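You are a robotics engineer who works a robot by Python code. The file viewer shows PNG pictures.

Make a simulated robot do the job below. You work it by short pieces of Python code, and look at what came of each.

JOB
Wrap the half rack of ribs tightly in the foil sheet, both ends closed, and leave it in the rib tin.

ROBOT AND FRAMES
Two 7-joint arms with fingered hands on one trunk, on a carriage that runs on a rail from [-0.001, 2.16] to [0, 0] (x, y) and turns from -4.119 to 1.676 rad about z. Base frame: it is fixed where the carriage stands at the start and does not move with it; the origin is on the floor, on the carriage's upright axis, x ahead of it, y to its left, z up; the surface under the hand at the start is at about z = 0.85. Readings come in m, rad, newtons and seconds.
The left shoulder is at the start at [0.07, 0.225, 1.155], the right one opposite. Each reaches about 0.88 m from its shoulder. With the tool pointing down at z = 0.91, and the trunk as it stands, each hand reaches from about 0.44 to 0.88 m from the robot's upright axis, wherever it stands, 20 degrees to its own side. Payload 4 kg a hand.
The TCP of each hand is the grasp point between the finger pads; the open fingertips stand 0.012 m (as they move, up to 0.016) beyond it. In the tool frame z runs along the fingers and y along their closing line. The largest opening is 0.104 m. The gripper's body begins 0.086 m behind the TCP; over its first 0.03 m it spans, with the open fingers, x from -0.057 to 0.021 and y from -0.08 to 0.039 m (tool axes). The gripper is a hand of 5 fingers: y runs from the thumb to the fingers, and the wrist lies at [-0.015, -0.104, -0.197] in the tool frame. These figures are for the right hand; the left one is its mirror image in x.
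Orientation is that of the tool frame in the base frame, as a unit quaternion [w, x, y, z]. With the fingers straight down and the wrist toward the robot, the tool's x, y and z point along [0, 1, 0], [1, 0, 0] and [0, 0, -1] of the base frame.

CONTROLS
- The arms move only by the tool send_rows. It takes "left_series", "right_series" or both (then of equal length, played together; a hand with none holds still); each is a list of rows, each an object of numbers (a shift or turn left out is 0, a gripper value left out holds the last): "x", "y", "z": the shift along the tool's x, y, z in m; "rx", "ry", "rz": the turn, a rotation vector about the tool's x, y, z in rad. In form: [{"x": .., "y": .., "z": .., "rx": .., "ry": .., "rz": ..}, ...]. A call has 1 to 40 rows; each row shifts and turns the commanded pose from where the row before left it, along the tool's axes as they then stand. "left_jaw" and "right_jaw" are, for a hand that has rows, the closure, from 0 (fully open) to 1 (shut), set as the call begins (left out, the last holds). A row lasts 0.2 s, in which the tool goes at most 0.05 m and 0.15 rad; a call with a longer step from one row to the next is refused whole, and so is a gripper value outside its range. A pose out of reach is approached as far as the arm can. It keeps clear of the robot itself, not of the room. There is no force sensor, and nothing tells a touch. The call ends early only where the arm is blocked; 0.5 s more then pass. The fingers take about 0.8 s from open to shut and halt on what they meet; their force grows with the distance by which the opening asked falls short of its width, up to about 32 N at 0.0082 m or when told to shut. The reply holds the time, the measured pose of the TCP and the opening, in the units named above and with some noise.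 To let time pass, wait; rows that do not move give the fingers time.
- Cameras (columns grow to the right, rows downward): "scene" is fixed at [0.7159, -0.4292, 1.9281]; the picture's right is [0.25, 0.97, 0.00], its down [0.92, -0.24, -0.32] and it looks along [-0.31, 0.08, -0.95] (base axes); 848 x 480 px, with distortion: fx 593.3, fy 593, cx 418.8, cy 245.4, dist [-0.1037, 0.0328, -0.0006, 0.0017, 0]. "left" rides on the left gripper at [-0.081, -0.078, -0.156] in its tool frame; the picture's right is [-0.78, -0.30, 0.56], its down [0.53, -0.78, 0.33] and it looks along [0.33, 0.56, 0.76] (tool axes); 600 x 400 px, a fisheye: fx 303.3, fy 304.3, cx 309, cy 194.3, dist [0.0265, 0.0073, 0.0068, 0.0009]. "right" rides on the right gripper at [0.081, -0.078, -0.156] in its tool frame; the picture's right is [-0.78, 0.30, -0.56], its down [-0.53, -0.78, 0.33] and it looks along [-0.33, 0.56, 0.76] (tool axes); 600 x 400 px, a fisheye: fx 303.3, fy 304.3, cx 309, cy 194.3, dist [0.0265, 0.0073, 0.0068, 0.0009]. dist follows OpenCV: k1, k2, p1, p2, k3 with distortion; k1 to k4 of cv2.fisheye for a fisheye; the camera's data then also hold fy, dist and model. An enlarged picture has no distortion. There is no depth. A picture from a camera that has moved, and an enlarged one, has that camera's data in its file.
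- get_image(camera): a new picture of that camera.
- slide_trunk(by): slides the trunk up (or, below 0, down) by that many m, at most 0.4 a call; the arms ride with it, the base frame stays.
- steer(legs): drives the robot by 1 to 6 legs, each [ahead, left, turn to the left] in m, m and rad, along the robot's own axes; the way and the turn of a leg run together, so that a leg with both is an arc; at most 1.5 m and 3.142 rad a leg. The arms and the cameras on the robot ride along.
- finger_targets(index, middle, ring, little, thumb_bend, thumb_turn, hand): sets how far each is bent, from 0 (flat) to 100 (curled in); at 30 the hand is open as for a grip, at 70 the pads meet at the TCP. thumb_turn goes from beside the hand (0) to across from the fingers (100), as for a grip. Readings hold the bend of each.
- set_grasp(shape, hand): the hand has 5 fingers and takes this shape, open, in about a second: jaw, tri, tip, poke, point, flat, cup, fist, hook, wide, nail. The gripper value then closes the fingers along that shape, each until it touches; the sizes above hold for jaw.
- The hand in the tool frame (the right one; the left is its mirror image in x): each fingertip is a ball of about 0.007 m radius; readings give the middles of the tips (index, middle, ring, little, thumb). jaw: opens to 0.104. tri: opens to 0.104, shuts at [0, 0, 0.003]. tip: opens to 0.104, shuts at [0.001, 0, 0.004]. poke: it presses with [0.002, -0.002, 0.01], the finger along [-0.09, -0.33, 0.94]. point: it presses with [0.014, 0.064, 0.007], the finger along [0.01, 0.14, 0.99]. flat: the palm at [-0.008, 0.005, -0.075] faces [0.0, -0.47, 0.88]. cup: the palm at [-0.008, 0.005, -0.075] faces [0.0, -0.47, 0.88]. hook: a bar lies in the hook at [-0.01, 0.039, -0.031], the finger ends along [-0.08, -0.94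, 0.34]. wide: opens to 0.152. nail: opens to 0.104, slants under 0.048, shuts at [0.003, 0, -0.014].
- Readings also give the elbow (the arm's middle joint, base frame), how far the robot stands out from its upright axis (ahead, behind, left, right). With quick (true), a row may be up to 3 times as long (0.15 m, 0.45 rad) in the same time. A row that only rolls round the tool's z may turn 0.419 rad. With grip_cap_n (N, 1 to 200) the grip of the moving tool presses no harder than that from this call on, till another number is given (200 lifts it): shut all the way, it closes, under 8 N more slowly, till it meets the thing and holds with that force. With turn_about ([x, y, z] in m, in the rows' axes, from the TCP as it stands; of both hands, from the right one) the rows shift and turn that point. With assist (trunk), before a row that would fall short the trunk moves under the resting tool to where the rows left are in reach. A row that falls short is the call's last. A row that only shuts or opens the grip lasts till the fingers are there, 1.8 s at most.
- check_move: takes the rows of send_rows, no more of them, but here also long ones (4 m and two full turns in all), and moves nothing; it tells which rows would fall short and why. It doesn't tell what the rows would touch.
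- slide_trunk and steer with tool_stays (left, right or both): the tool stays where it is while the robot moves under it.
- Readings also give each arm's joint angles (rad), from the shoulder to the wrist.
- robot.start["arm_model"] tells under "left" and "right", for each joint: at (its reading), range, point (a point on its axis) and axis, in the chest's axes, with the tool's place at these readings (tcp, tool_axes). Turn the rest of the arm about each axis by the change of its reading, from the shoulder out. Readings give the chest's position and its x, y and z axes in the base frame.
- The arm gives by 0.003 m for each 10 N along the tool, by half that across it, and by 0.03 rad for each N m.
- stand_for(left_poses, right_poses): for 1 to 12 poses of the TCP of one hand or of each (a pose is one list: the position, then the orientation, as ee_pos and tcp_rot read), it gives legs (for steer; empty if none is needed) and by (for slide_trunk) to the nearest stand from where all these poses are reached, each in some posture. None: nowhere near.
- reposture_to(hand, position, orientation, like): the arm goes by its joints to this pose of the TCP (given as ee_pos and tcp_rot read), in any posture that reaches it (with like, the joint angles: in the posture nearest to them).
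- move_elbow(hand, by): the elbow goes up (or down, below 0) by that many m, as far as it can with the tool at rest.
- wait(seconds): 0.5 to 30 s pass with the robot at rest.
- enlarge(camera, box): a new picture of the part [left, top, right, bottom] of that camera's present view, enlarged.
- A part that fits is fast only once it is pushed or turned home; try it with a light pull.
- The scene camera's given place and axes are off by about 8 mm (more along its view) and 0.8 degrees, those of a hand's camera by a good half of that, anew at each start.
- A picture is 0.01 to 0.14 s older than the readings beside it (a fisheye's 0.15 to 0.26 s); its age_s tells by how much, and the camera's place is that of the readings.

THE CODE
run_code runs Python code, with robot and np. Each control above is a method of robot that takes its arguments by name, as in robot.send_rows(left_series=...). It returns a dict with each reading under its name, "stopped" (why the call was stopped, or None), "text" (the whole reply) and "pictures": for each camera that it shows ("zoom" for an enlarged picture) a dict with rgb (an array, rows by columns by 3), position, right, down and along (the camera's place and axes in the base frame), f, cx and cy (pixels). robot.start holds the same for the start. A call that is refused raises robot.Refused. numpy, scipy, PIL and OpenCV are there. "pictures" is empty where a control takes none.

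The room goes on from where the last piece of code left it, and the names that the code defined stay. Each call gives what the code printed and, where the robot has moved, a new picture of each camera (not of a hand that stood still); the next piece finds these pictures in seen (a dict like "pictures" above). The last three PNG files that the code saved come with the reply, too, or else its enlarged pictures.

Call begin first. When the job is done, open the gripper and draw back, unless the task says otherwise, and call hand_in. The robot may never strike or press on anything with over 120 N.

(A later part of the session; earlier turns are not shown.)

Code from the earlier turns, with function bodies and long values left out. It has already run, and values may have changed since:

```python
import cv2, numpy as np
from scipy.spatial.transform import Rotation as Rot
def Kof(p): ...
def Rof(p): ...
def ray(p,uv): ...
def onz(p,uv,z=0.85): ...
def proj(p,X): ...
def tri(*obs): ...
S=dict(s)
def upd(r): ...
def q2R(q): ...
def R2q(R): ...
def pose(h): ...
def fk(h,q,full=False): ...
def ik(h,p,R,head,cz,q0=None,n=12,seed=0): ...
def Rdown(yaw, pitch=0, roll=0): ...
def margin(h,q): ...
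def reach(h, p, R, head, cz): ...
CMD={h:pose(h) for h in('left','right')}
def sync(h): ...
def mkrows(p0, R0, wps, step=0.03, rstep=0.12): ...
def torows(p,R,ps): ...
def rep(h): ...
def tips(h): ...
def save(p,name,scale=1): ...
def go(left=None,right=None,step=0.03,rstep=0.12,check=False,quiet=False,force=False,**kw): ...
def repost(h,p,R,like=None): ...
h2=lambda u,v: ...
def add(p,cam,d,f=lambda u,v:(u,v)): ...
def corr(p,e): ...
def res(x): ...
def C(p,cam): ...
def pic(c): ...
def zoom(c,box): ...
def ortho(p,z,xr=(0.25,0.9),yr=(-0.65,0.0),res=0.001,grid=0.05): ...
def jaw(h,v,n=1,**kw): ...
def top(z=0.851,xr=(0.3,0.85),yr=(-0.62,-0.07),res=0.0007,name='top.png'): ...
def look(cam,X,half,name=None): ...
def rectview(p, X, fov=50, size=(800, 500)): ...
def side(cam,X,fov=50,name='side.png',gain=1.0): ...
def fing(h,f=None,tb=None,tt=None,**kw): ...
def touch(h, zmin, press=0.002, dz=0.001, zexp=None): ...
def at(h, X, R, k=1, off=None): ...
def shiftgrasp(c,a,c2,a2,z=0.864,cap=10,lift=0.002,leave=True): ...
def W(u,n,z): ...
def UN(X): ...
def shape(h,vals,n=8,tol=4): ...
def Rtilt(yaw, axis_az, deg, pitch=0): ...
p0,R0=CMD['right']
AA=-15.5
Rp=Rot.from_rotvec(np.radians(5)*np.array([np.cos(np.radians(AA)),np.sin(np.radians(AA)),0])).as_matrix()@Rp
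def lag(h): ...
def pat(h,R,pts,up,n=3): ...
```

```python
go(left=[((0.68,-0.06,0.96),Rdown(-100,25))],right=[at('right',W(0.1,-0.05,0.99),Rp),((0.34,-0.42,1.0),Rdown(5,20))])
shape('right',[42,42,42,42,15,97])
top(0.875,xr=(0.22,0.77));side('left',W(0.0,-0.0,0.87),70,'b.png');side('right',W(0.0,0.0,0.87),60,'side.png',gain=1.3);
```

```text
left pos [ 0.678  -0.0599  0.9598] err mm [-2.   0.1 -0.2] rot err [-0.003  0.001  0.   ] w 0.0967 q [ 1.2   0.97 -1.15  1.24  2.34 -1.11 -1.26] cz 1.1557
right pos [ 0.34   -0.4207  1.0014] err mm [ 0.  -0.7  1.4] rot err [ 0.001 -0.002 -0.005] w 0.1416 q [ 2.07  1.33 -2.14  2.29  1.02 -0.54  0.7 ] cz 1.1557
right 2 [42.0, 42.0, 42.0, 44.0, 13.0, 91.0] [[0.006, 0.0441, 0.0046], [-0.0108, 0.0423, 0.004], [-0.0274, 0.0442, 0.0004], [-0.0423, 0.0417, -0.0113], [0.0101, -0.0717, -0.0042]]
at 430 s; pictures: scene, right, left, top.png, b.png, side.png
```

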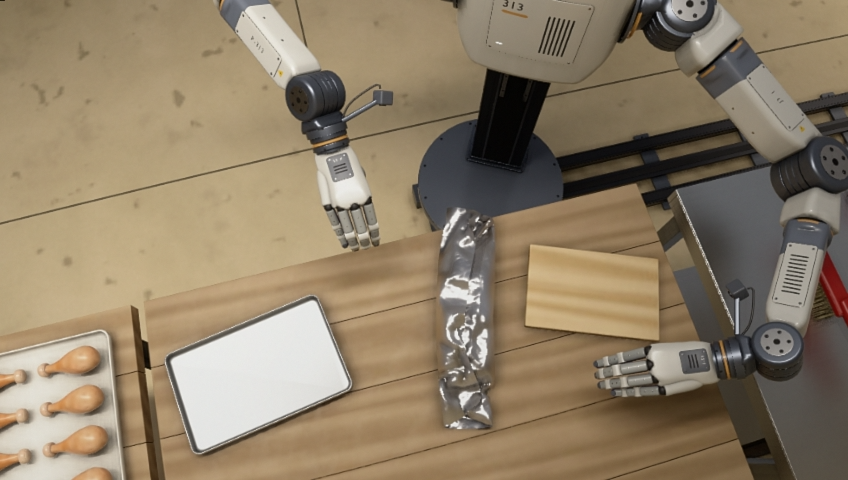

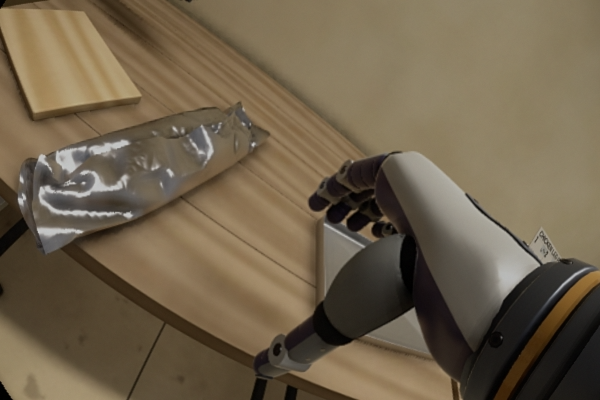

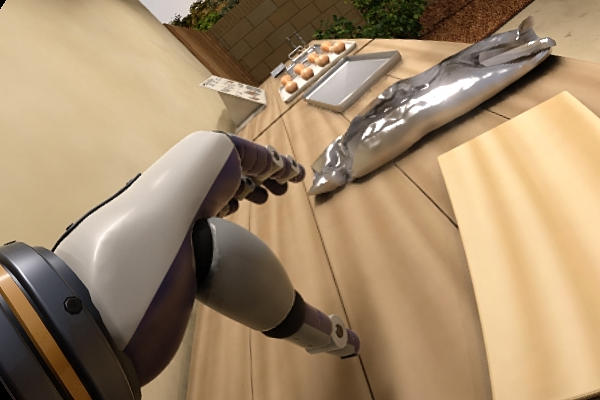

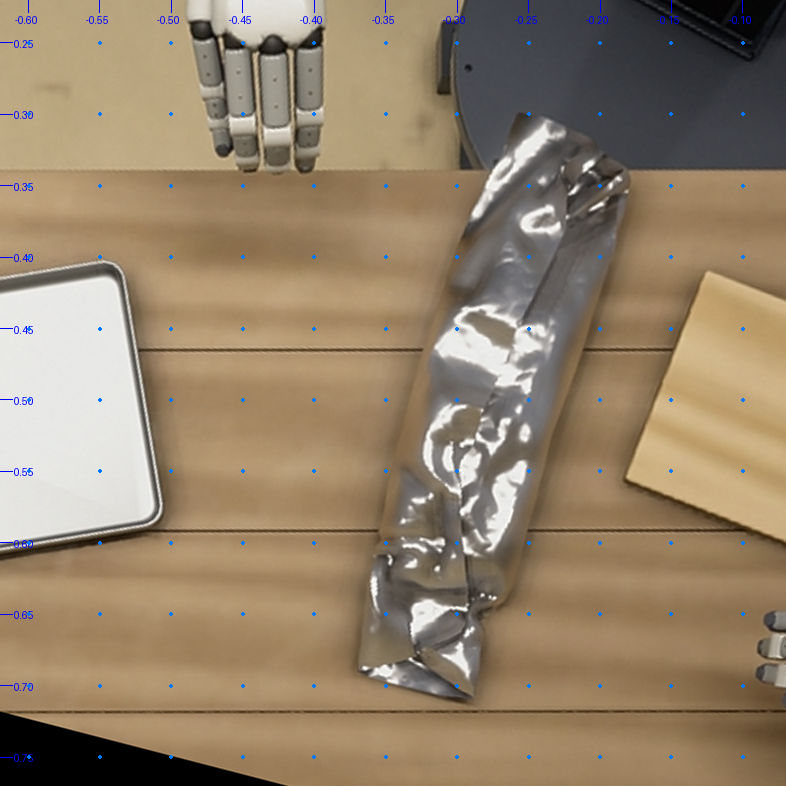

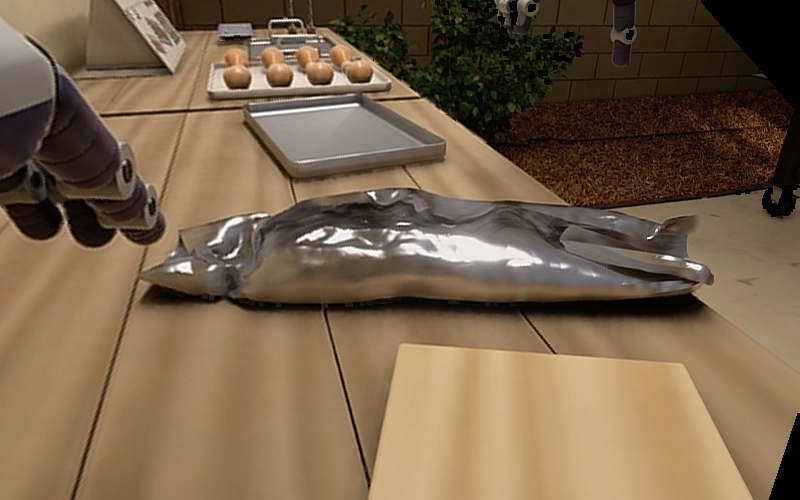

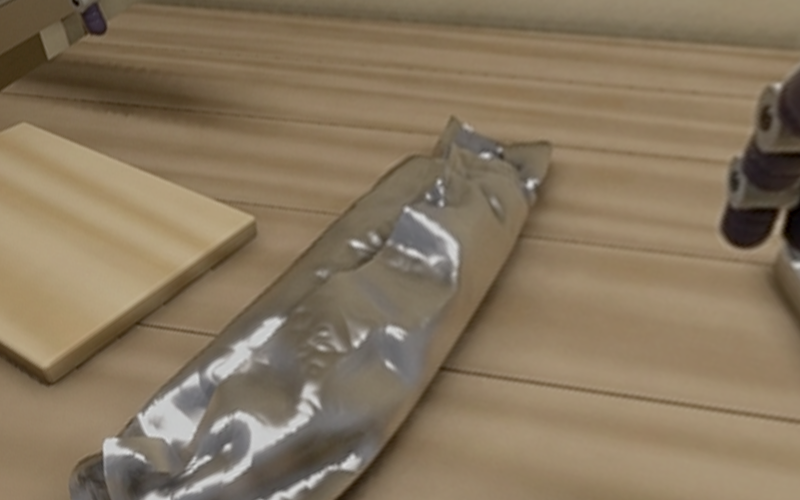

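```python
shape('right',[42,42,42,42,20,0])
pat('right',Rp,[(-0.13,0.0,0.94),(-0.13,0.0,0.895),(-0.124,0.0,0.875),(-0.113,0.0,0.861)],(-0.118,0,0.90))
pat('right',Rp,[(-0.118,-0.032,0.90),(-0.116,-0.032,0.875),(-0.114,-0.032,0.861)],(-0.118,-0.032,0.90))
pat('right',Rp,[(-0.118,0.032,0.90),(-0.116,0.032,0.875),(-0.114,0.032,0.861)],(-0.118,0.032,0.90))
pat('right',Rp,[(-0.155,0.03,0.91),(-0.155,0.03,0.875),(-0.155,0.03,0.862)],(-0.155,0.03,0.90))
pat('right',Rp,[(-0.15,-0.028,0.91),(-0.15,-0.028,0.875),(-0.15,-0.028,0.861)],(-0.15,-0.028,0.95))
go(right=[((0.34,-0.42,1.0),Rdown(5,20))])
top(0.875,xr=(0.22,0.77));side('left',W(0.0,-0.0,0.87),70,'b.png');
```

```text
right 2 [42.0, 42.0, 42.0, 42.0, 27.0, 4.0] [[0.006, 0.0441, 0.0046], [-0.0108, 0.0423, 0.004], [-0.0274, 0.0442, 0.0004], [-0.0425, 0.0449, -0.0132], [0.1072, -0.0371, -0.0807]]
pat (-0.113, 0.0, 0.861) lag [ 0.3  1.  -0.8] tips [[-0.112, 0.018, 0.862], [-0.113, 0.001, 0.86], [-0.111, -0.016, 0.862]]
pat (-0.114, -0.032, 0.861) lag [ 0.1  0.4 -1.2] tips [[-0.113, -0.015, 0.861], [-0.112, -0.032, 0.859], [-0.112, -0.049, 0.862]]
pat (-0.114, 0.032, 0.861) lag [ 0.2  0.2 -0.2] tips [[-0.114, 0.049, 0.863], [-0.115, 0.032, 0.861], [-0.114, 0.016, 0.864]]
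pat (-0.155, 0.03, 0.862) lag [ 0.4  0.7 -2.5] tips [[-0.156, 0.047, 0.86], [-0.155, 0.031, 0.859], [-0.155, 0.014, 0.861]]
pat (-0.15, -0.028, 0.861) lag [ 0.6  1.  -1.5] tips [[-0.15, -0.011, 0.86], [-0.15, -0.027, 0.859], [-0.15, -0.044, 0.861]]
right pos [ 0.3401 -0.4225  1.0002] err mm [ 0.1 -2.5  0.2] rot err [-0.003  0.002 -0.003] w 0.1418 q [ 2.08  1.33 -2.16  2.28  1.03 -0.53  0.7 ] cz 1.1568
at 454 s; pictures: scene, right, top.png, b.png
```

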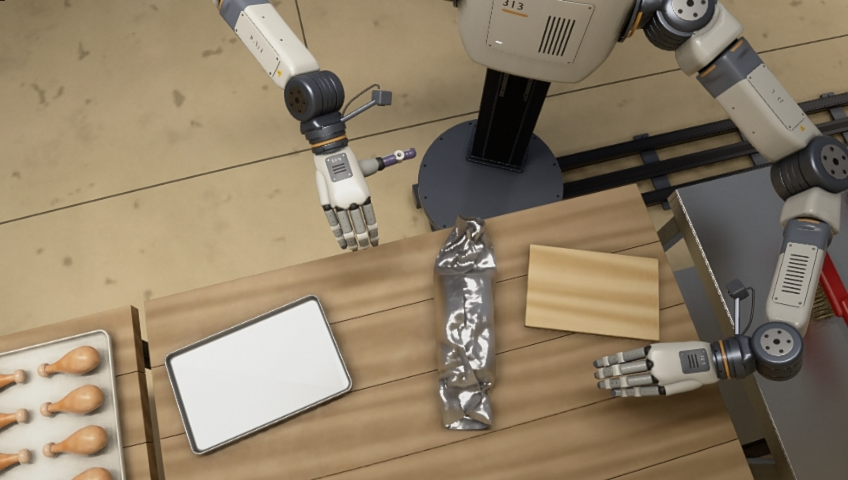

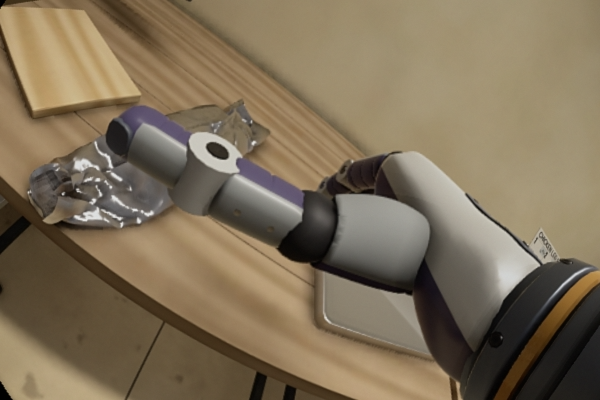

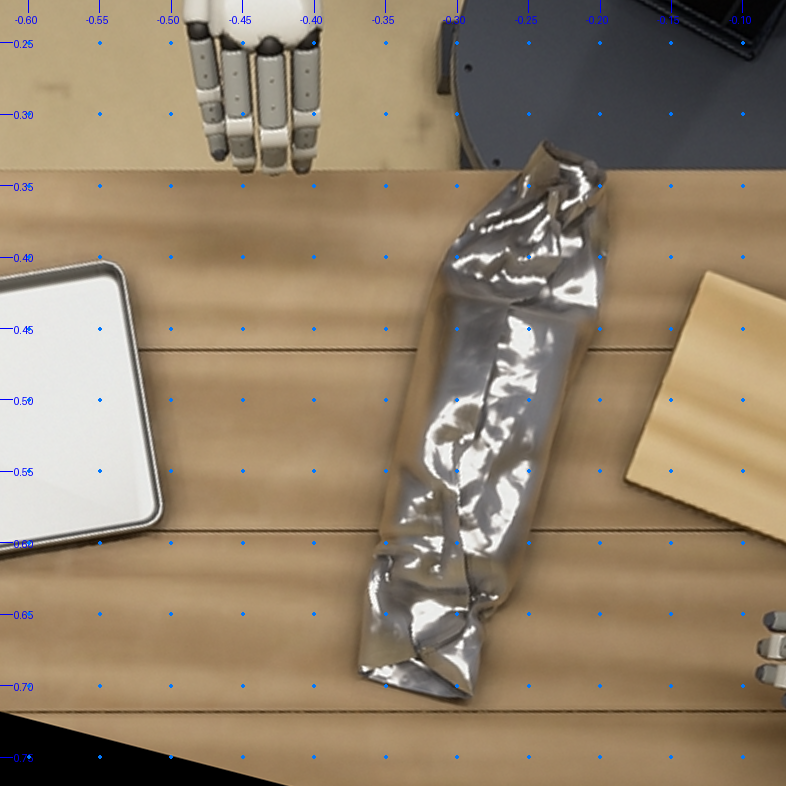

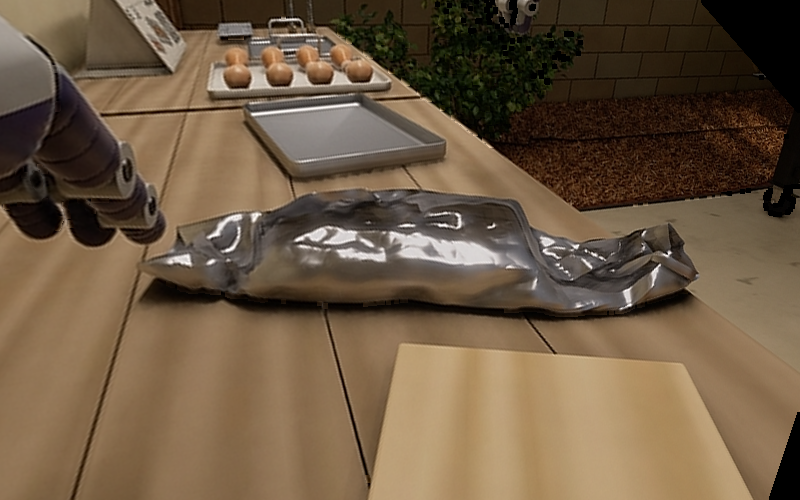

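```python
r=upd(robot.slide_trunk(by=0.11,tool_stays='both')); sync('left');sync('right'); print(S['chest position'])
shape('right',[12,12,12,12,0,97])
Rr=Rdown(AA,-2)
go(right=[at('right',W(-0.25,-0.03,0.97),Rr),at('right',W(-0.25,0.0,0.93),Rr),at('right',W(-0.245,0.0,0.85),Rr)+(5,)])
print(tips('right'),S['right_elbow'])
side('left',W(-0.12,-0.0,0.87),45,'b.png');side('right',W(-0.15,0.0,0.87),70,'side.png',gain=1.3);
```

```text
[0.0002, 0.0003, 1.263]
right 2 [12.0, 12.0, 12.0, 12.0, 5.0, 97.0] [[0.0089, 0.0832, -0.0113], [-0.0107, 0.0893, -0.0058], [-0.0312, 0.0843, -0.0114], [-0.0491, 0.069, -0.028], [0.0071, -0.0788, -0.0081]]
right hand would fall short: row 4, 5, 6, 7, 8, 9 (row 4: joint 4 at its end (1 is at the shoulder); short by 0.011 m and 0.017 rad; another posture of the arm reaches the last pose; with assist the robot looks for a place from which the rows are in reach)
right fingertips at the last pose, as now bent (base frame): [[0.291, -0.195, 0.856], [0.292, -0.216, 0.851], [0.282, -0.234, 0.856], [0.263, -0.248, 0.874], [0.135, -0.154, 0.859]]
Traceback (most recent call last):
  File "code77", line 5, in <module>
    go(right=[at('right',W(-0.25,-0.03,0.97),Rr),at('right',W(-0.25,0.0,0.93),Rr),at('right',W(-0.245,0.0,0.85),Rr)+(5,)])
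    ~~^^^^^^^^^^^^^^^^^^^^^^^^^^^^^^^^^^^^^^^^^^^^^^^^^^^^^^^^^^^^^^^^^^^^^^^^^^^^^^^^^^^^^^^^^^^^^^^^^^^^^^^^^^^^^^^^^^^^
  File "code6", line 14, in go
    print(c['text']); raise RuntimeError('would fall short')
                      ^^^^^^^^^^^^^^^^^^^^^^^^^^^^^^^^^^^^^^
RuntimeError: would fall short
at 461 s; pictures: scene, right
```

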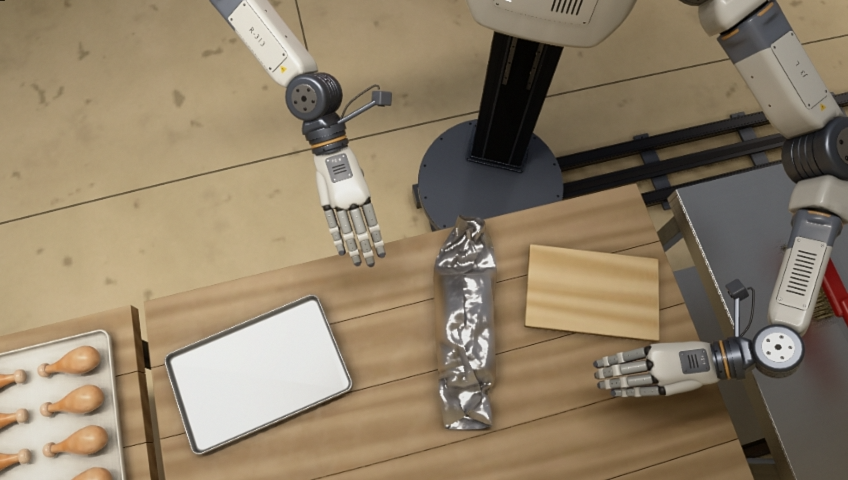

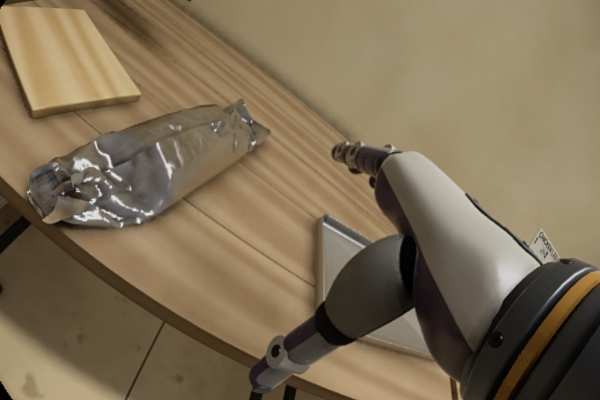

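```python
Rr=Rdown(-10,-5)
go(right=[at('right',(0.34,-0.42,0.96),Rr),at('right',(0.30,-0.38,0.89),Rr),at('right',(0.292,-0.30,0.85),Rr),at('right',W(-0.24,0.0,0.848),Rr)+(4,)])
print(tips('right'),S['right_elbow'],S['chest position'])
side('left',W(-0.12,-0.0,0.87),45,'b.png');side('right',W(-0.15,0.0,0.87),70,'side.png',gain=1.3);
```

```text
right pos [ 0.2091 -0.1914  0.851 ] err mm [-1.4  0.4  1. ] rot err [-0.006 -0.     0.008] w 0.1464 q [ 1.07  0.59 -2.08  2.42  0.13 -1.52  1.74] cz 1.2646
[[ 0.2933 -0.1965  0.8551]
 [ 0.2955 -0.2168  0.8492]
 [ 0.2877 -0.2363  0.8553]
 [ 0.2711 -0.2515  0.8732]
 [ 0.1336 -0.1714  0.8658]] [0.0931, -0.5045, 1.1202] [0.0, 0.0015, 1.2646]
at 467 s; pictures: scene, right, b.png, side.png
```

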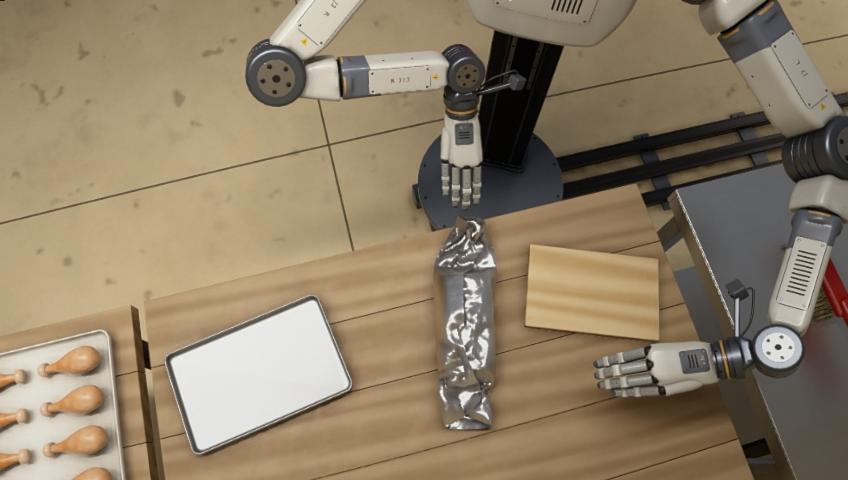

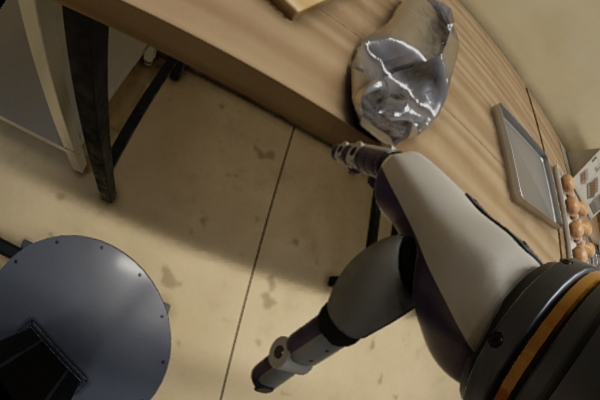

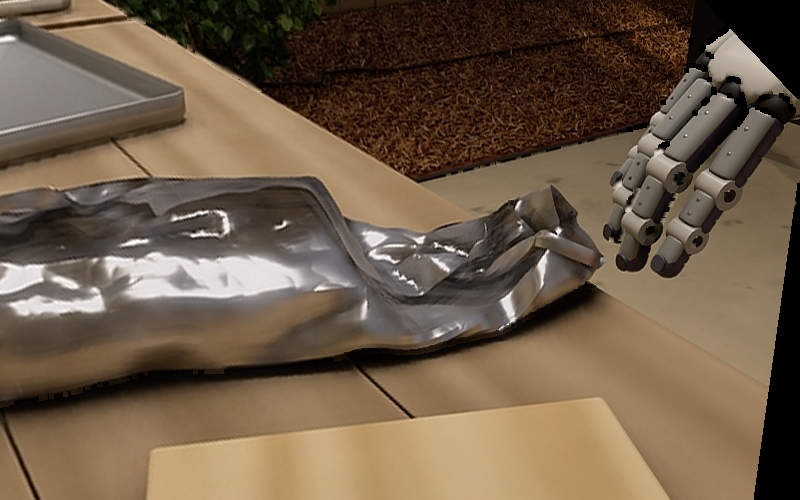

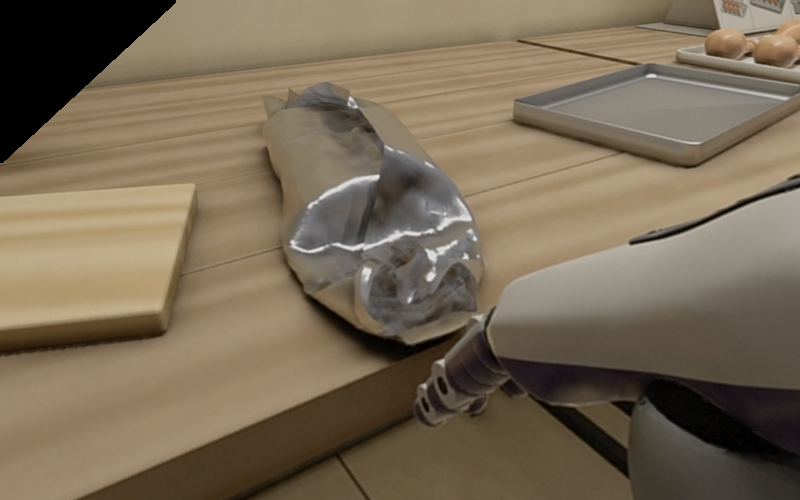

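```python
go(right=[at('right',W(-0.215,0.0,0.85),Rr)+(3,),at('right',W(-0.208,0.0,0.866),Rr)+(3,),at('right',W(-0.192,0,0.877),Rr)+(3,),at('right',W(-0.178,0,0.90),Rr)+(3,)])
side('left',W(-0.12,-0.0,0.88),45,'a.png')
go(right=[at('right',W(-0.155,0,0.92),Rr)+(4,),at('right',W(-0.125,0,0.93),Rr)+(4,)])
side('left',W(-0.12,-0.0,0.88),45,'b.png');side('right',W(-0.1,0.0,0.88),70,'side.png',gain=1.3);
```

```text
right pos [ 0.2699 -0.2076  0.9035] err mm [-0.3  0.8  1.5] rot err [-0.004  0.001  0.01 ] w 0.1464 q [ 1.24  0.59 -1.92  2.4   0.42 -1.46  1.64] cz 1.2642
right pos [ 0.3205 -0.2215  0.9339] err mm [-0.8  1.   1.9] rot err [-0.004  0.001  0.01 ] w 0.1464 q [ 1.34  0.58 -1.83  2.3   0.61 -1.38  1.54] cz 1.2656
at 476 s; pictures: scene, right, a.png, b.png, side.png
```

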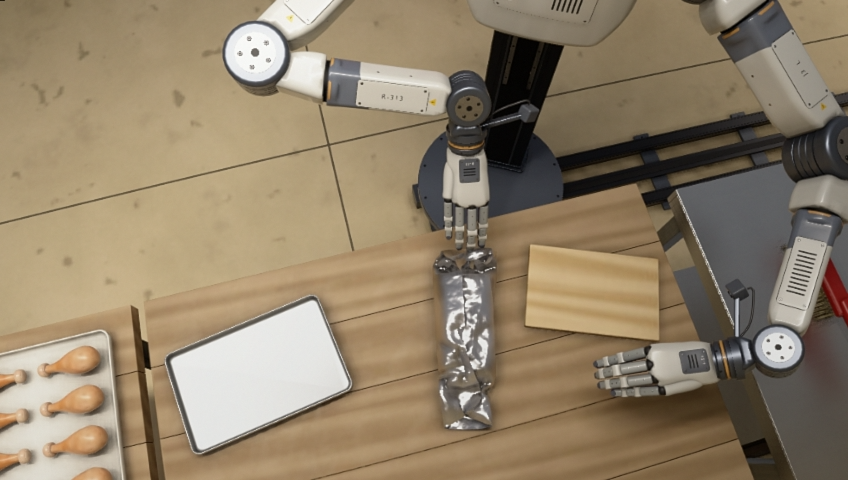

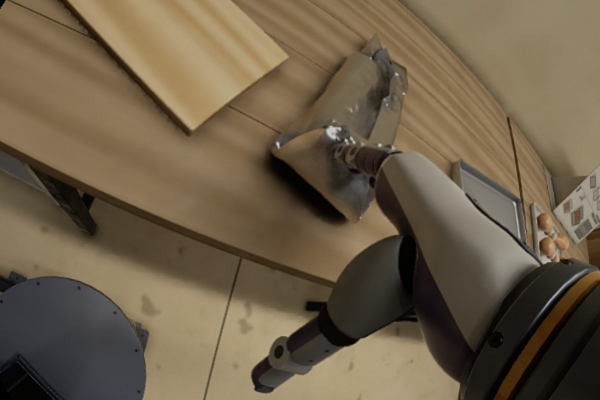

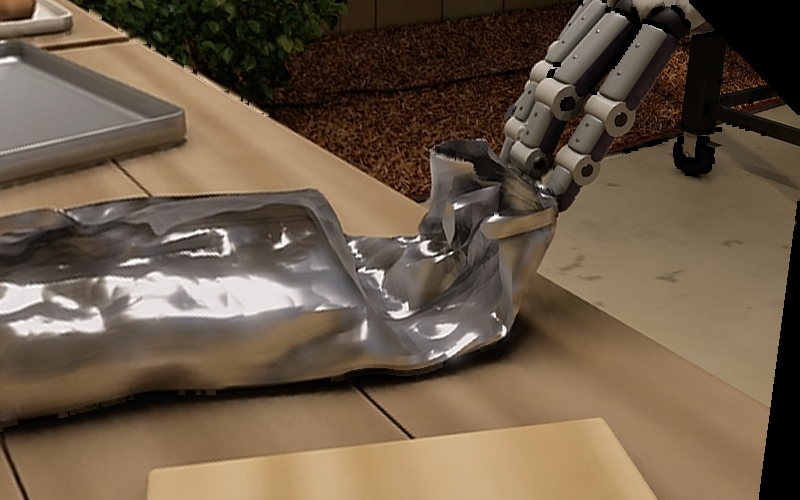

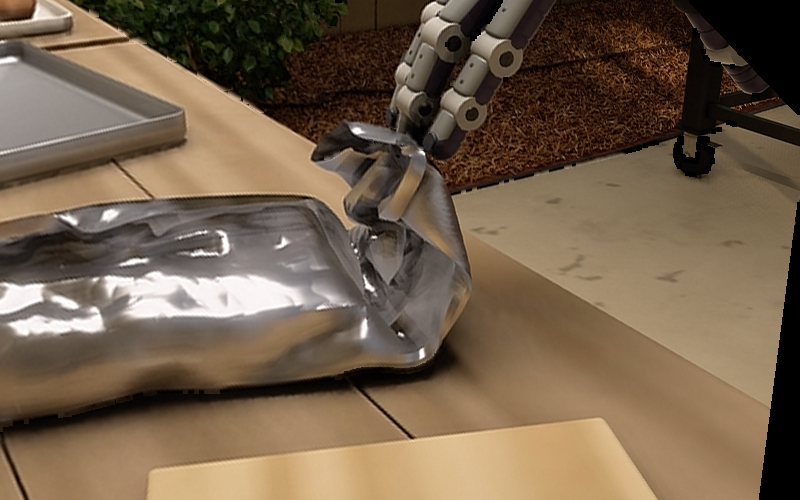

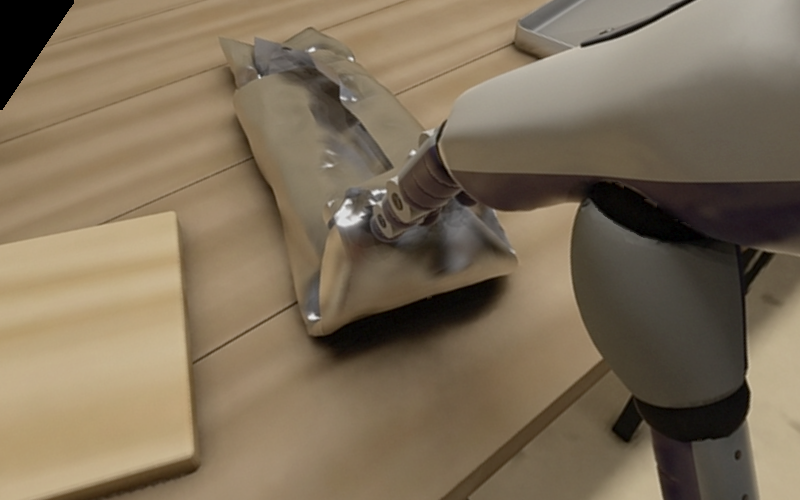

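```python
go(right=[at('right',W(-0.098,0,0.925),Rr)+(3,),at('right',W(-0.075,0,0.914),Rr)+(3,),at('right',W(-0.062,0,0.902),Rr)+(3,)])
print(np.round([UN(t) for t in tips('right')],3))
side('left',W(-0.09,-0.0,0.88),45,'b.png');side('right',W(-0.1,0.0,0.88),70,'side.png',gain=1.3);
```

```text
right pos [ 0.3826 -0.2377  0.9043] err mm [0.6 1.7 0.3] rot err [-0.004 -0.002  0.01 ] w 0.1464 q [ 1.32  0.52 -1.82  2.06  0.63 -1.23  1.44] cz 1.2655
[[-0.07   0.022  0.908]
 [-0.062  0.003  0.903]
 [-0.064 -0.018  0.909]
 [-0.076 -0.037  0.927]
 [-0.23   0.003  0.919]]
at 481 s; pictures: scene, right, b.png, side.png
```

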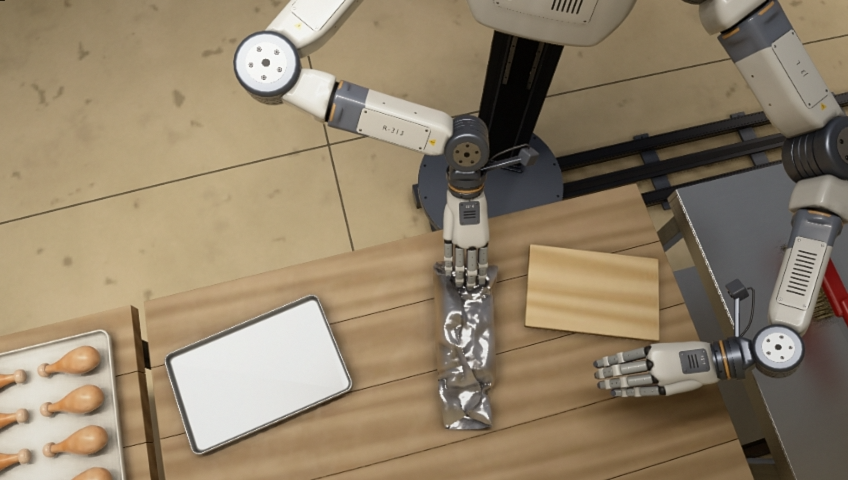

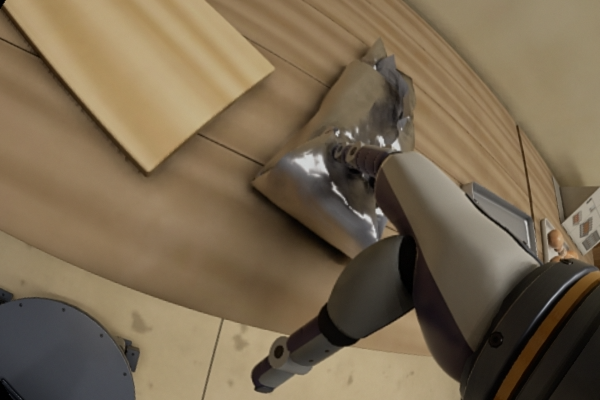

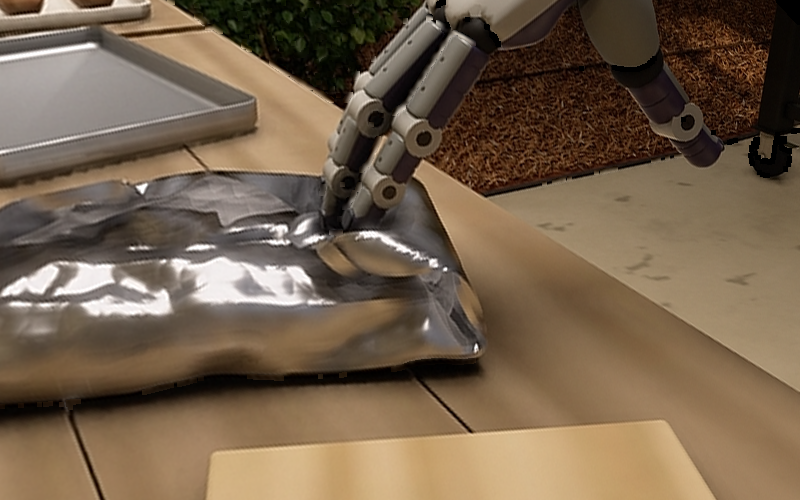

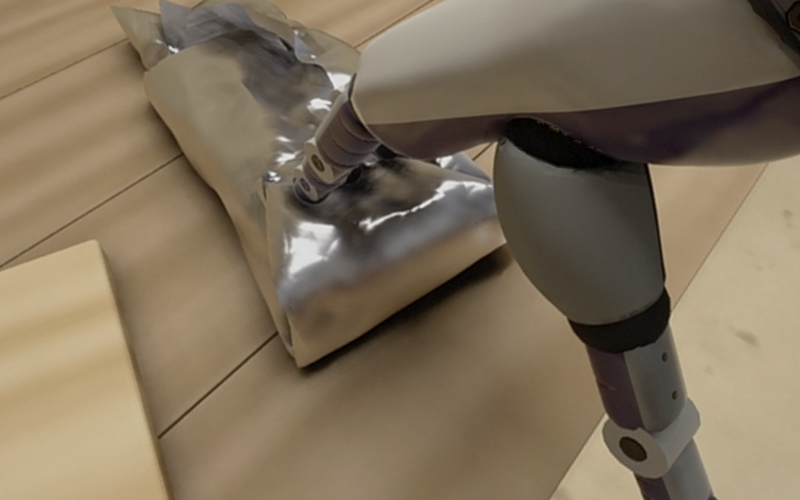

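```python
def press(h,R,un,z0,zmin,lagmax=0.0015,dz=0.002):
    go(**{h:[at(h,W(un[0],un[1],z0),R)+(2,)]},quiet=True)
    e0=min(max(pose(h)[0][2]-CMD[h][0][2],-0.001),0.001); t0=np.array(S[h+'_fingertips']); z=z0; o=t0[1].copy()
    while z>zmin+1e-6:
        z-=dz; go(**{h:[at(h,W(un[0],un[1],z),R,off=o)]},quiet=True)
        e=pose(h)[0][2]-CMD[h][0][2]-e0; d=np.abs(np.array(S[h+'_fingertips'])-t0)[:3].max()
        if e>lagmax+0.001 or d>0.003: break
    print('press',un,'cmd z %.3f'%z,'tip z',np.round(tips(h)[:3,2],3),'lag %.1f defl %.1f'%(e*1000,d*1000))
press('right',Rr,(-0.06,0.0),0.90,0.886)
go(right=[at('right',W(-0.07,0,0.94),Rr)+(2,),at('right',W(-0.14,0,0.95),Rr)])
upd(robot.wait(seconds=0.5))
side('left',W(-0.03,-0.0,0.88),55,'b.png');side('right',W(-0.06,0.0,0.88),70,'side.png',gain=1.3);top(0.875,xr=(0.22,0.77));
```

```text
press (-0.06, 0.0) cmd z 0.886 tip z [0.899 0.894 0.899] lag 4.2 defl 0.9
right pos [ 0.3088 -0.2217  0.9523] err mm [ 2.4 -3.5  1.2] rot err [-0.003 -0.003  0.007] w 0.1467 q [ 1.36  0.6  -1.8   2.37  0.63 -1.43  1.55] cz 1.2662
at 490 s; pictures: scene, right, b.png, side.png, top.png
```

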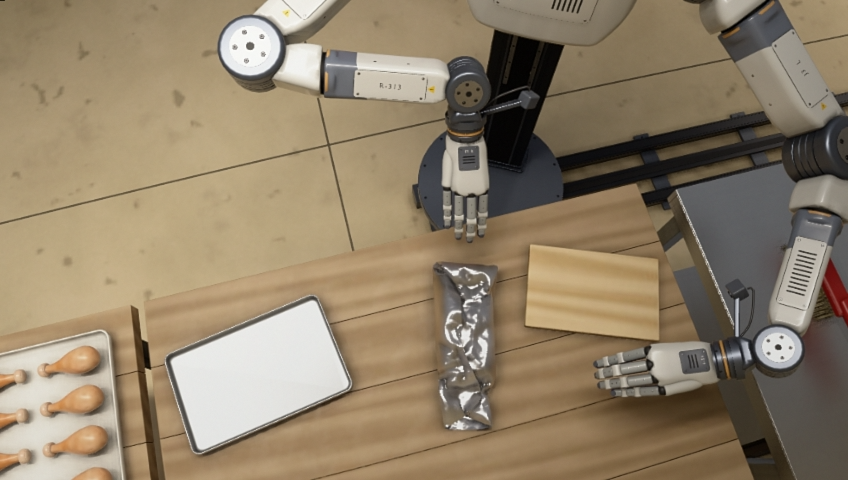

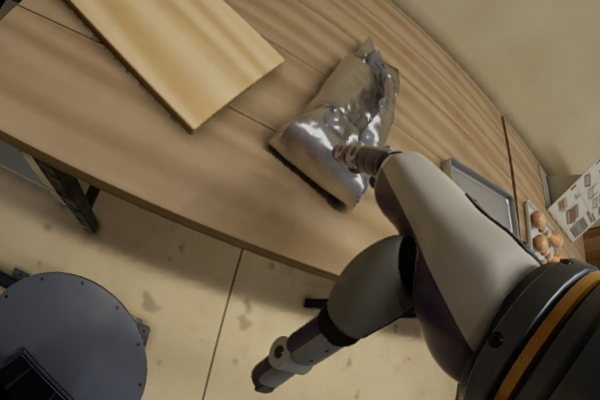

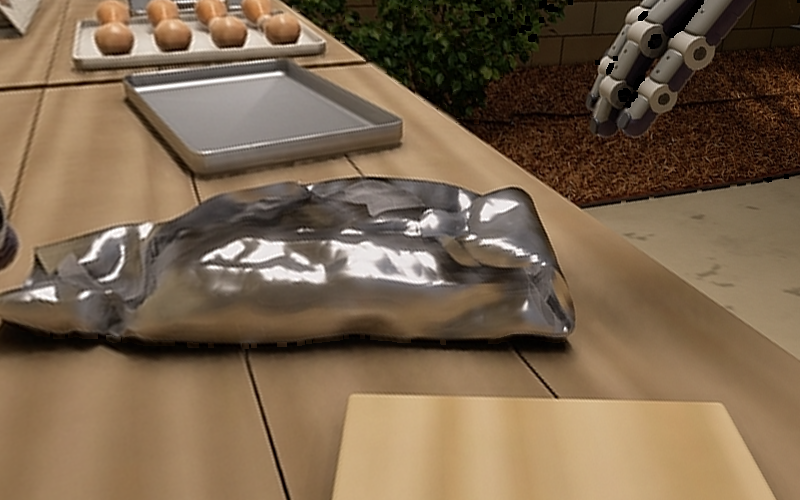

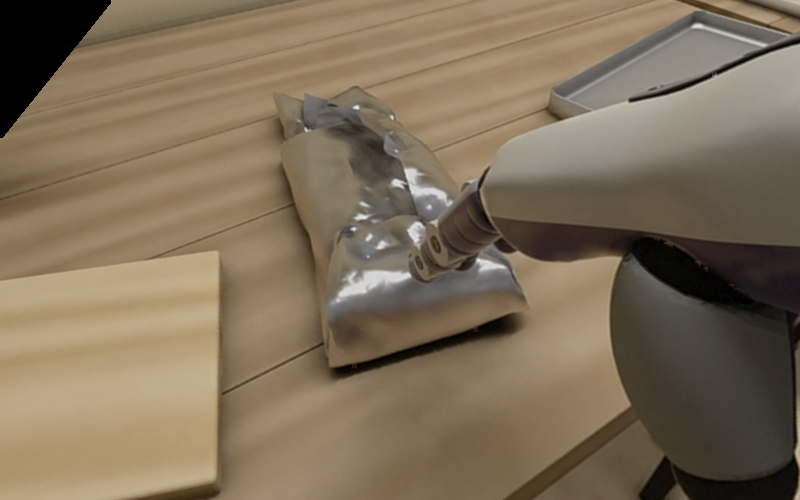

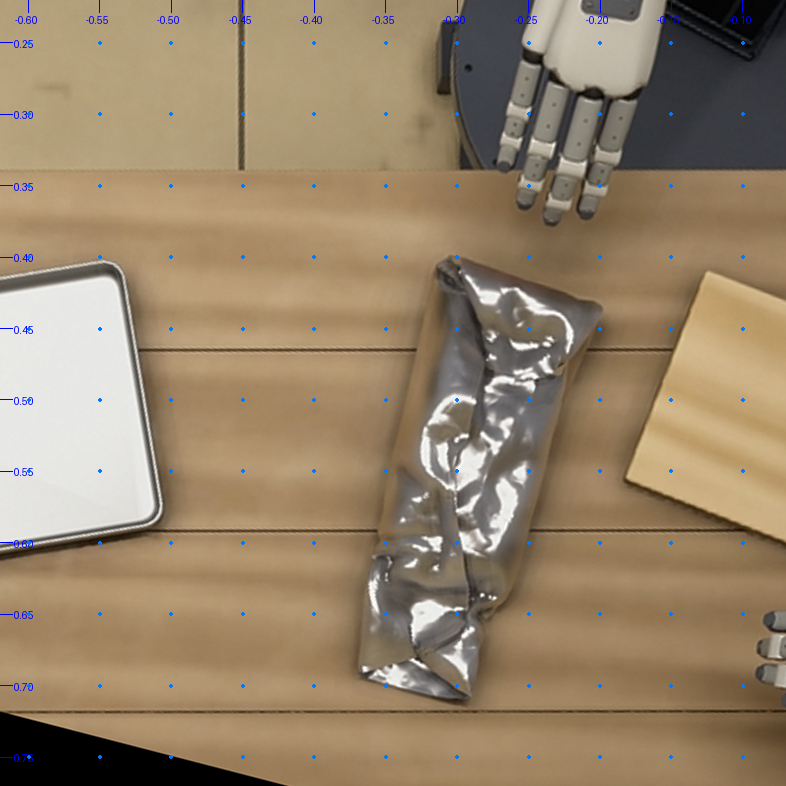

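```python
go(right=[at('right',(0.50,-0.38,0.99),Rdown(10,-5))],left=[((0.63,-0.05,0.96),Rdown(-92,25))])
r=upd(robot.steer(legs=[[0,0,0.28]],tool_stays='both')); print(S['robot x, y, heading'],r['stopped'])
r=upd(robot.slide_trunk(by=-0.08,tool_stays='both')); print(S['chest position'],r['stopped']); rep('left');rep('right'); sync('left');sync('right')
shape('right',[42,42,42,42,20,0])
def Rlev(yaw,roll=5,pitch=0):
    return Rot.from_rotvec(np.radians(roll)*np.array([np.cos(np.radians(yaw)),np.sin(np.radians(yaw)),0])).as_matrix()@Rdown(yaw,pitch)
Rq=Rlev(70)
go(right=[at('right',W(0.0,-0.055,0.95),Rq)])
side('left',W(0.0,-0.0,0.88),55,'b.png');side('right',W(0.02,0.0,0.88),70,'side.png',gain=1.3);
```

```text
left pos [ 0.6315 -0.0503  0.9606] err mm [ 1.5 -0.3  0.6] rot err [-0.001  0.    -0.   ] w 0.0967 q [ 0.9   1.08 -1.14  1.48  2.35 -0.75 -1.33] cz 1.2662
right pos [ 0.4109 -0.383   0.9954] err mm [0.6 1.5 1.9] rot err [0.002 0.004 0.003] w 0.1467 q [ 1.58  0.84 -1.79  1.88  1.27 -0.86  0.48] cz 1.2662
[0.0021, -0.0001, -0.223] None
[0.0006, -0.0001, 1.1885] None
left pos [ 0.6304 -0.0551  0.9632] err mm [ 0.4 -5.1  3.2] rot err [ 0.003  0.004 -0.003] w 0.0967 q [ 1.23  0.68 -1.27  1.31  2.23 -0.91 -1.14] cz 1.1885
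right pos [ 0.4085 -0.3864  0.9952] err mm [-1.8 -1.9  1.7] rot err [ 0.004  0.001 -0.005] w 0.1467 q [ 1.74  1.32 -1.72  2.12  1.38 -1.05  0.47] cz 1.1885
right 3 [42.0, 42.0, 42.0, 41.0, 24.0, 3.0] [[0.0059, 0.0433, 0.0041], [-0.0107, 0.0432, 0.0034], [-0.0283, 0.0439, 0.0], [-0.0433, 0.0454, -0.0137], [0.1081, -0.0359, -0.0841]]
right pos [ 0.4873 -0.3715  0.9529] err mm [-1.5  0.6 -1.4] rot err [ 0.001 -0.002  0.005] w 0.1417 q [ 1.47  0.94 -1.56  1.42  2.13 -1.22 -1.08] cz 1.1956
at 506 s; pictures: scene, right, left, b.png, side.png
```

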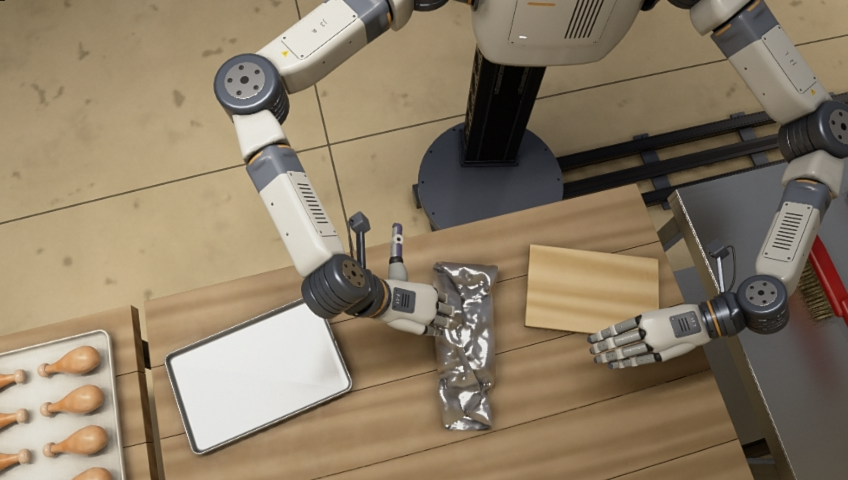

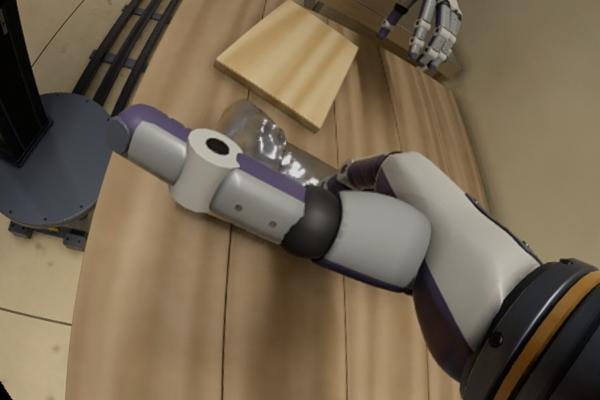

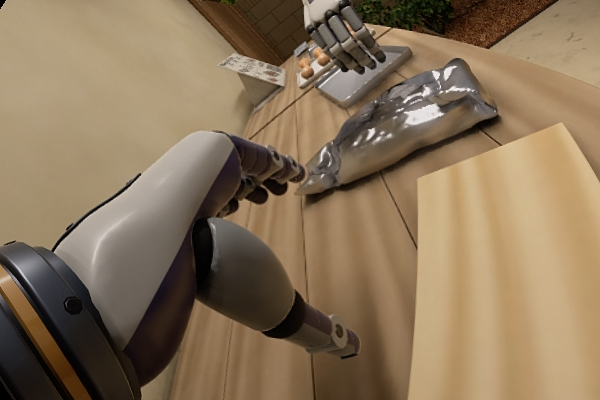

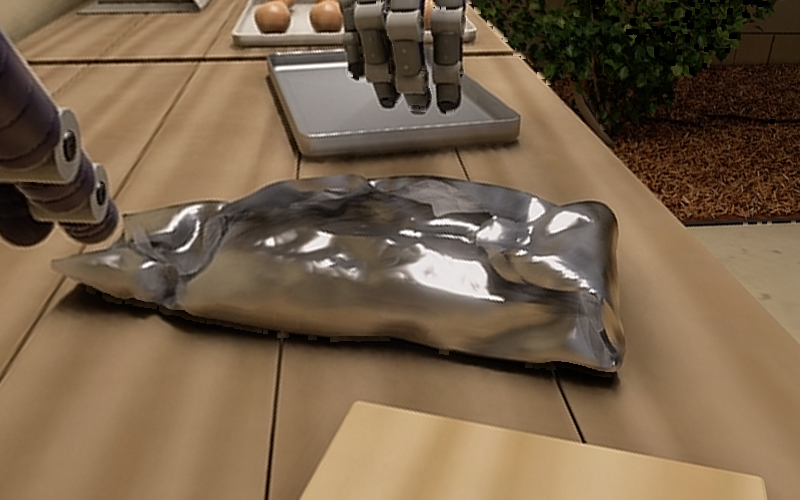

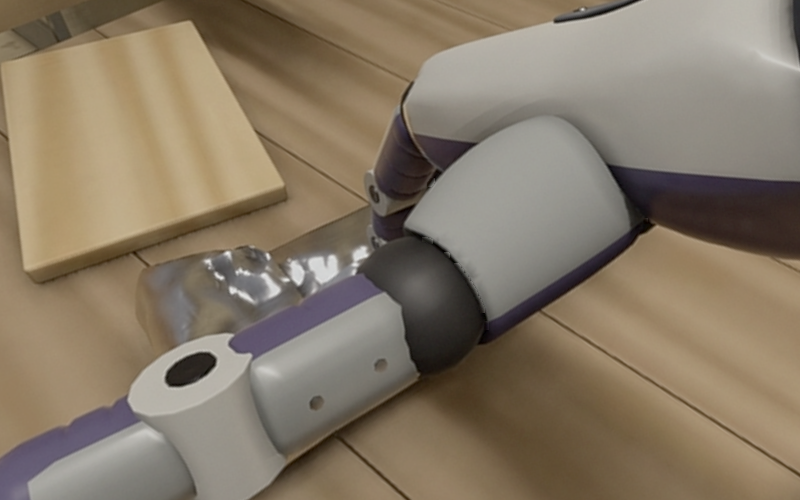

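```python
for u in (-0.015,0.03,0.068):
    go(right=[at('right',W(u,-0.062,0.925),Rq),at('right',W(u,-0.058,0.897),Rq)+(2,),at('right',W(u,-0.03,0.8965),Rq)+(3,),at('right',W(u,-0.002,0.896),Rq)+(3,),at('right',W(u,0.002,0.892),Rq)+(1,)],quiet=True)
    print(u,lag('right'),np.round([UN(t) for t in tips('right')[:3]],3).tolist())
    go(right=[at('right',W(u,0.0,0.93),Rq)+(2,)],quiet=True)
go(right=[at('right',W(0.05,-0.12,0.97),Rlev(40))])
side('left',W(0.0,-0.0,0.88),55,'b.png');top(0.875,xr=(0.22,0.77));
```

```text
-0.015 [-0.9  0.9  1.4] [[-0.033, 0.004, 0.895], [-0.016, 0.001, 0.893], [0.002, 0.002, 0.896]]
0.03 [-1.1  0.7  2.7] [[0.011, 0.004, 0.897], [0.028, 0.001, 0.895], [0.046, 0.002, 0.898]]
0.068 [ 0.1 -0.1  0.8] [[0.051, 0.002, 0.895], [0.069, -0.001, 0.894], [0.086, -0.0, 0.896]]
right pos [ 0.5058 -0.4311  0.9771] err mm [1.6 0.4 1.7] rot err [ 0.005 -0.006 -0.   ] w 0.1417 q [ 1.58  1.08 -1.62  1.47  2.02 -1.02 -0.64] cz 1.1824
at 522 s; pictures: scene, right, b.png, top.png
```

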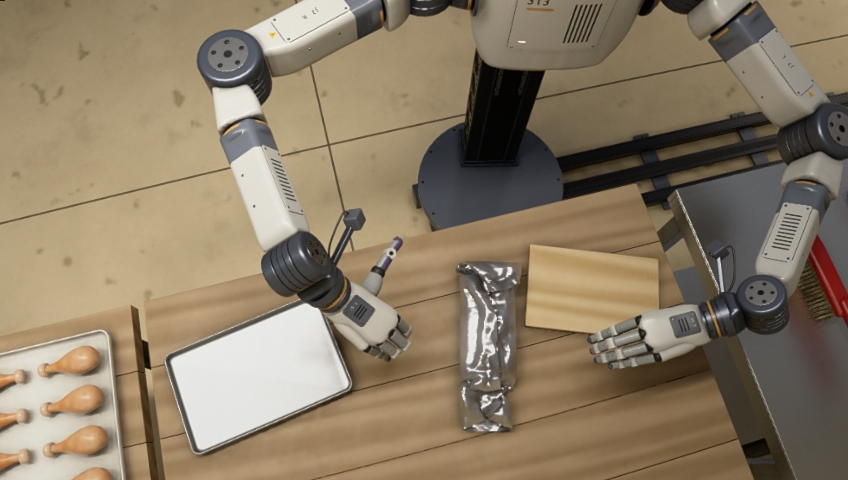

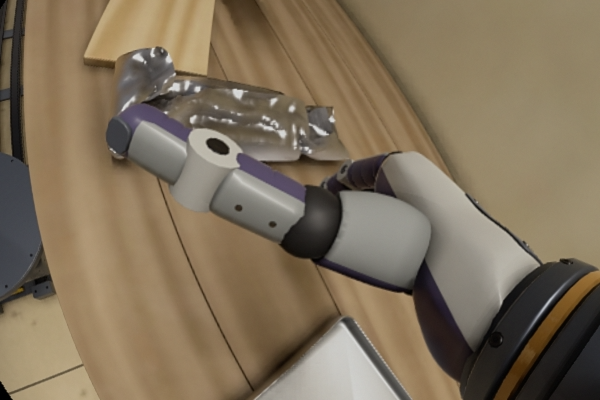

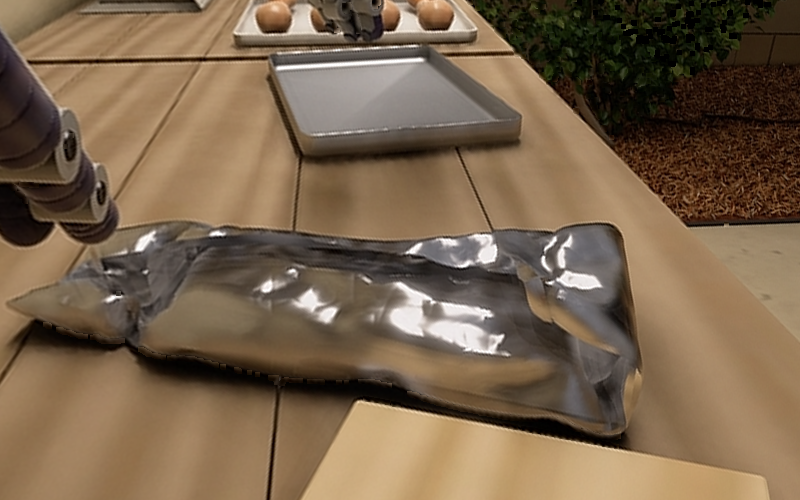

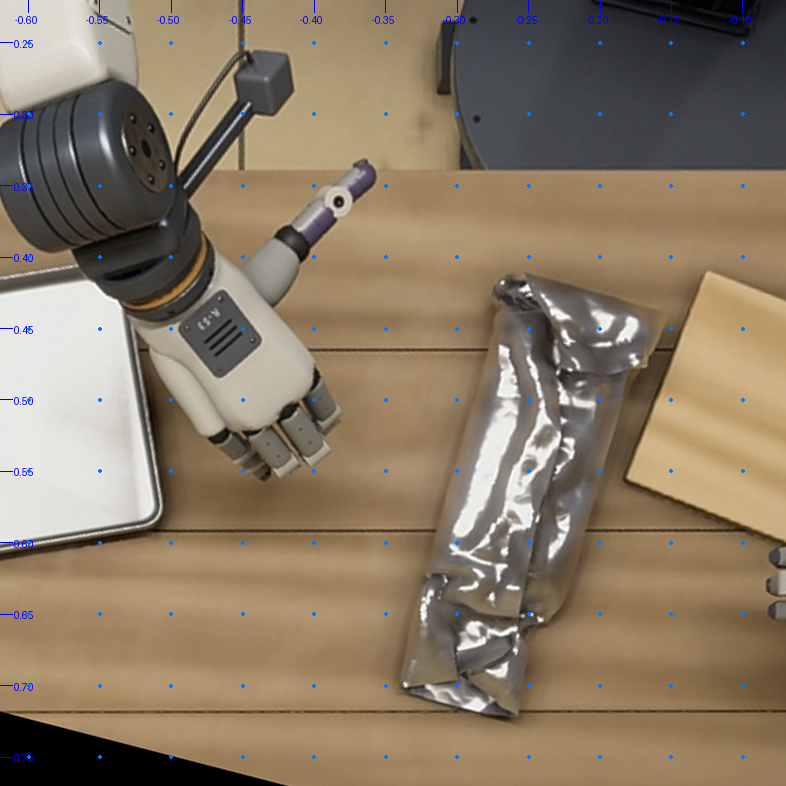

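```python
AC=np.array([0.541,-0.243]); AA=-16.5
upd(robot.set_grasp(shape='wide',hand='right')); jaw('right',0.18,3); print(S['right_grip_width'],S['right_fingertips'])
Rg=Rdown(AA+90)
go(right=[(W(0.035,0,0.96),Rg),(W(0.035,0,0.895),None,4)])
print(np.round(tips('right'),3))
side('left',W(0.0,-0.0,0.88),55,'b.png');side('right',W(0.0,0.0,0.87),80,'side.png',gain=1.3);
```

```text
0.1256 [[0.0053, 0.068, -0.0037], [-0.0108, 0.0702, -0.0022], [-0.0279, 0.0696, -0.0067], [-0.0435, 0.0672, -0.0273], [0.0003, -0.0699, -0.0036]]
right pos [ 0.5751 -0.2542  0.8924] err mm [ 0.5 -1.3 -2.6] rot err [0.001 0.004 0.001] w 0.1259 q [ 1.42  0.59 -1.59  1.23  2.04 -1.05 -1.05] cz 1.182
[[ 0.589 -0.187  0.896]
 [ 0.605 -0.19   0.895]
 [ 0.622 -0.195  0.899]
 [ 0.636 -0.202  0.919]
 [ 0.555 -0.321  0.896]]
at 531 s; pictures: scene, right, b.png, side.png
```

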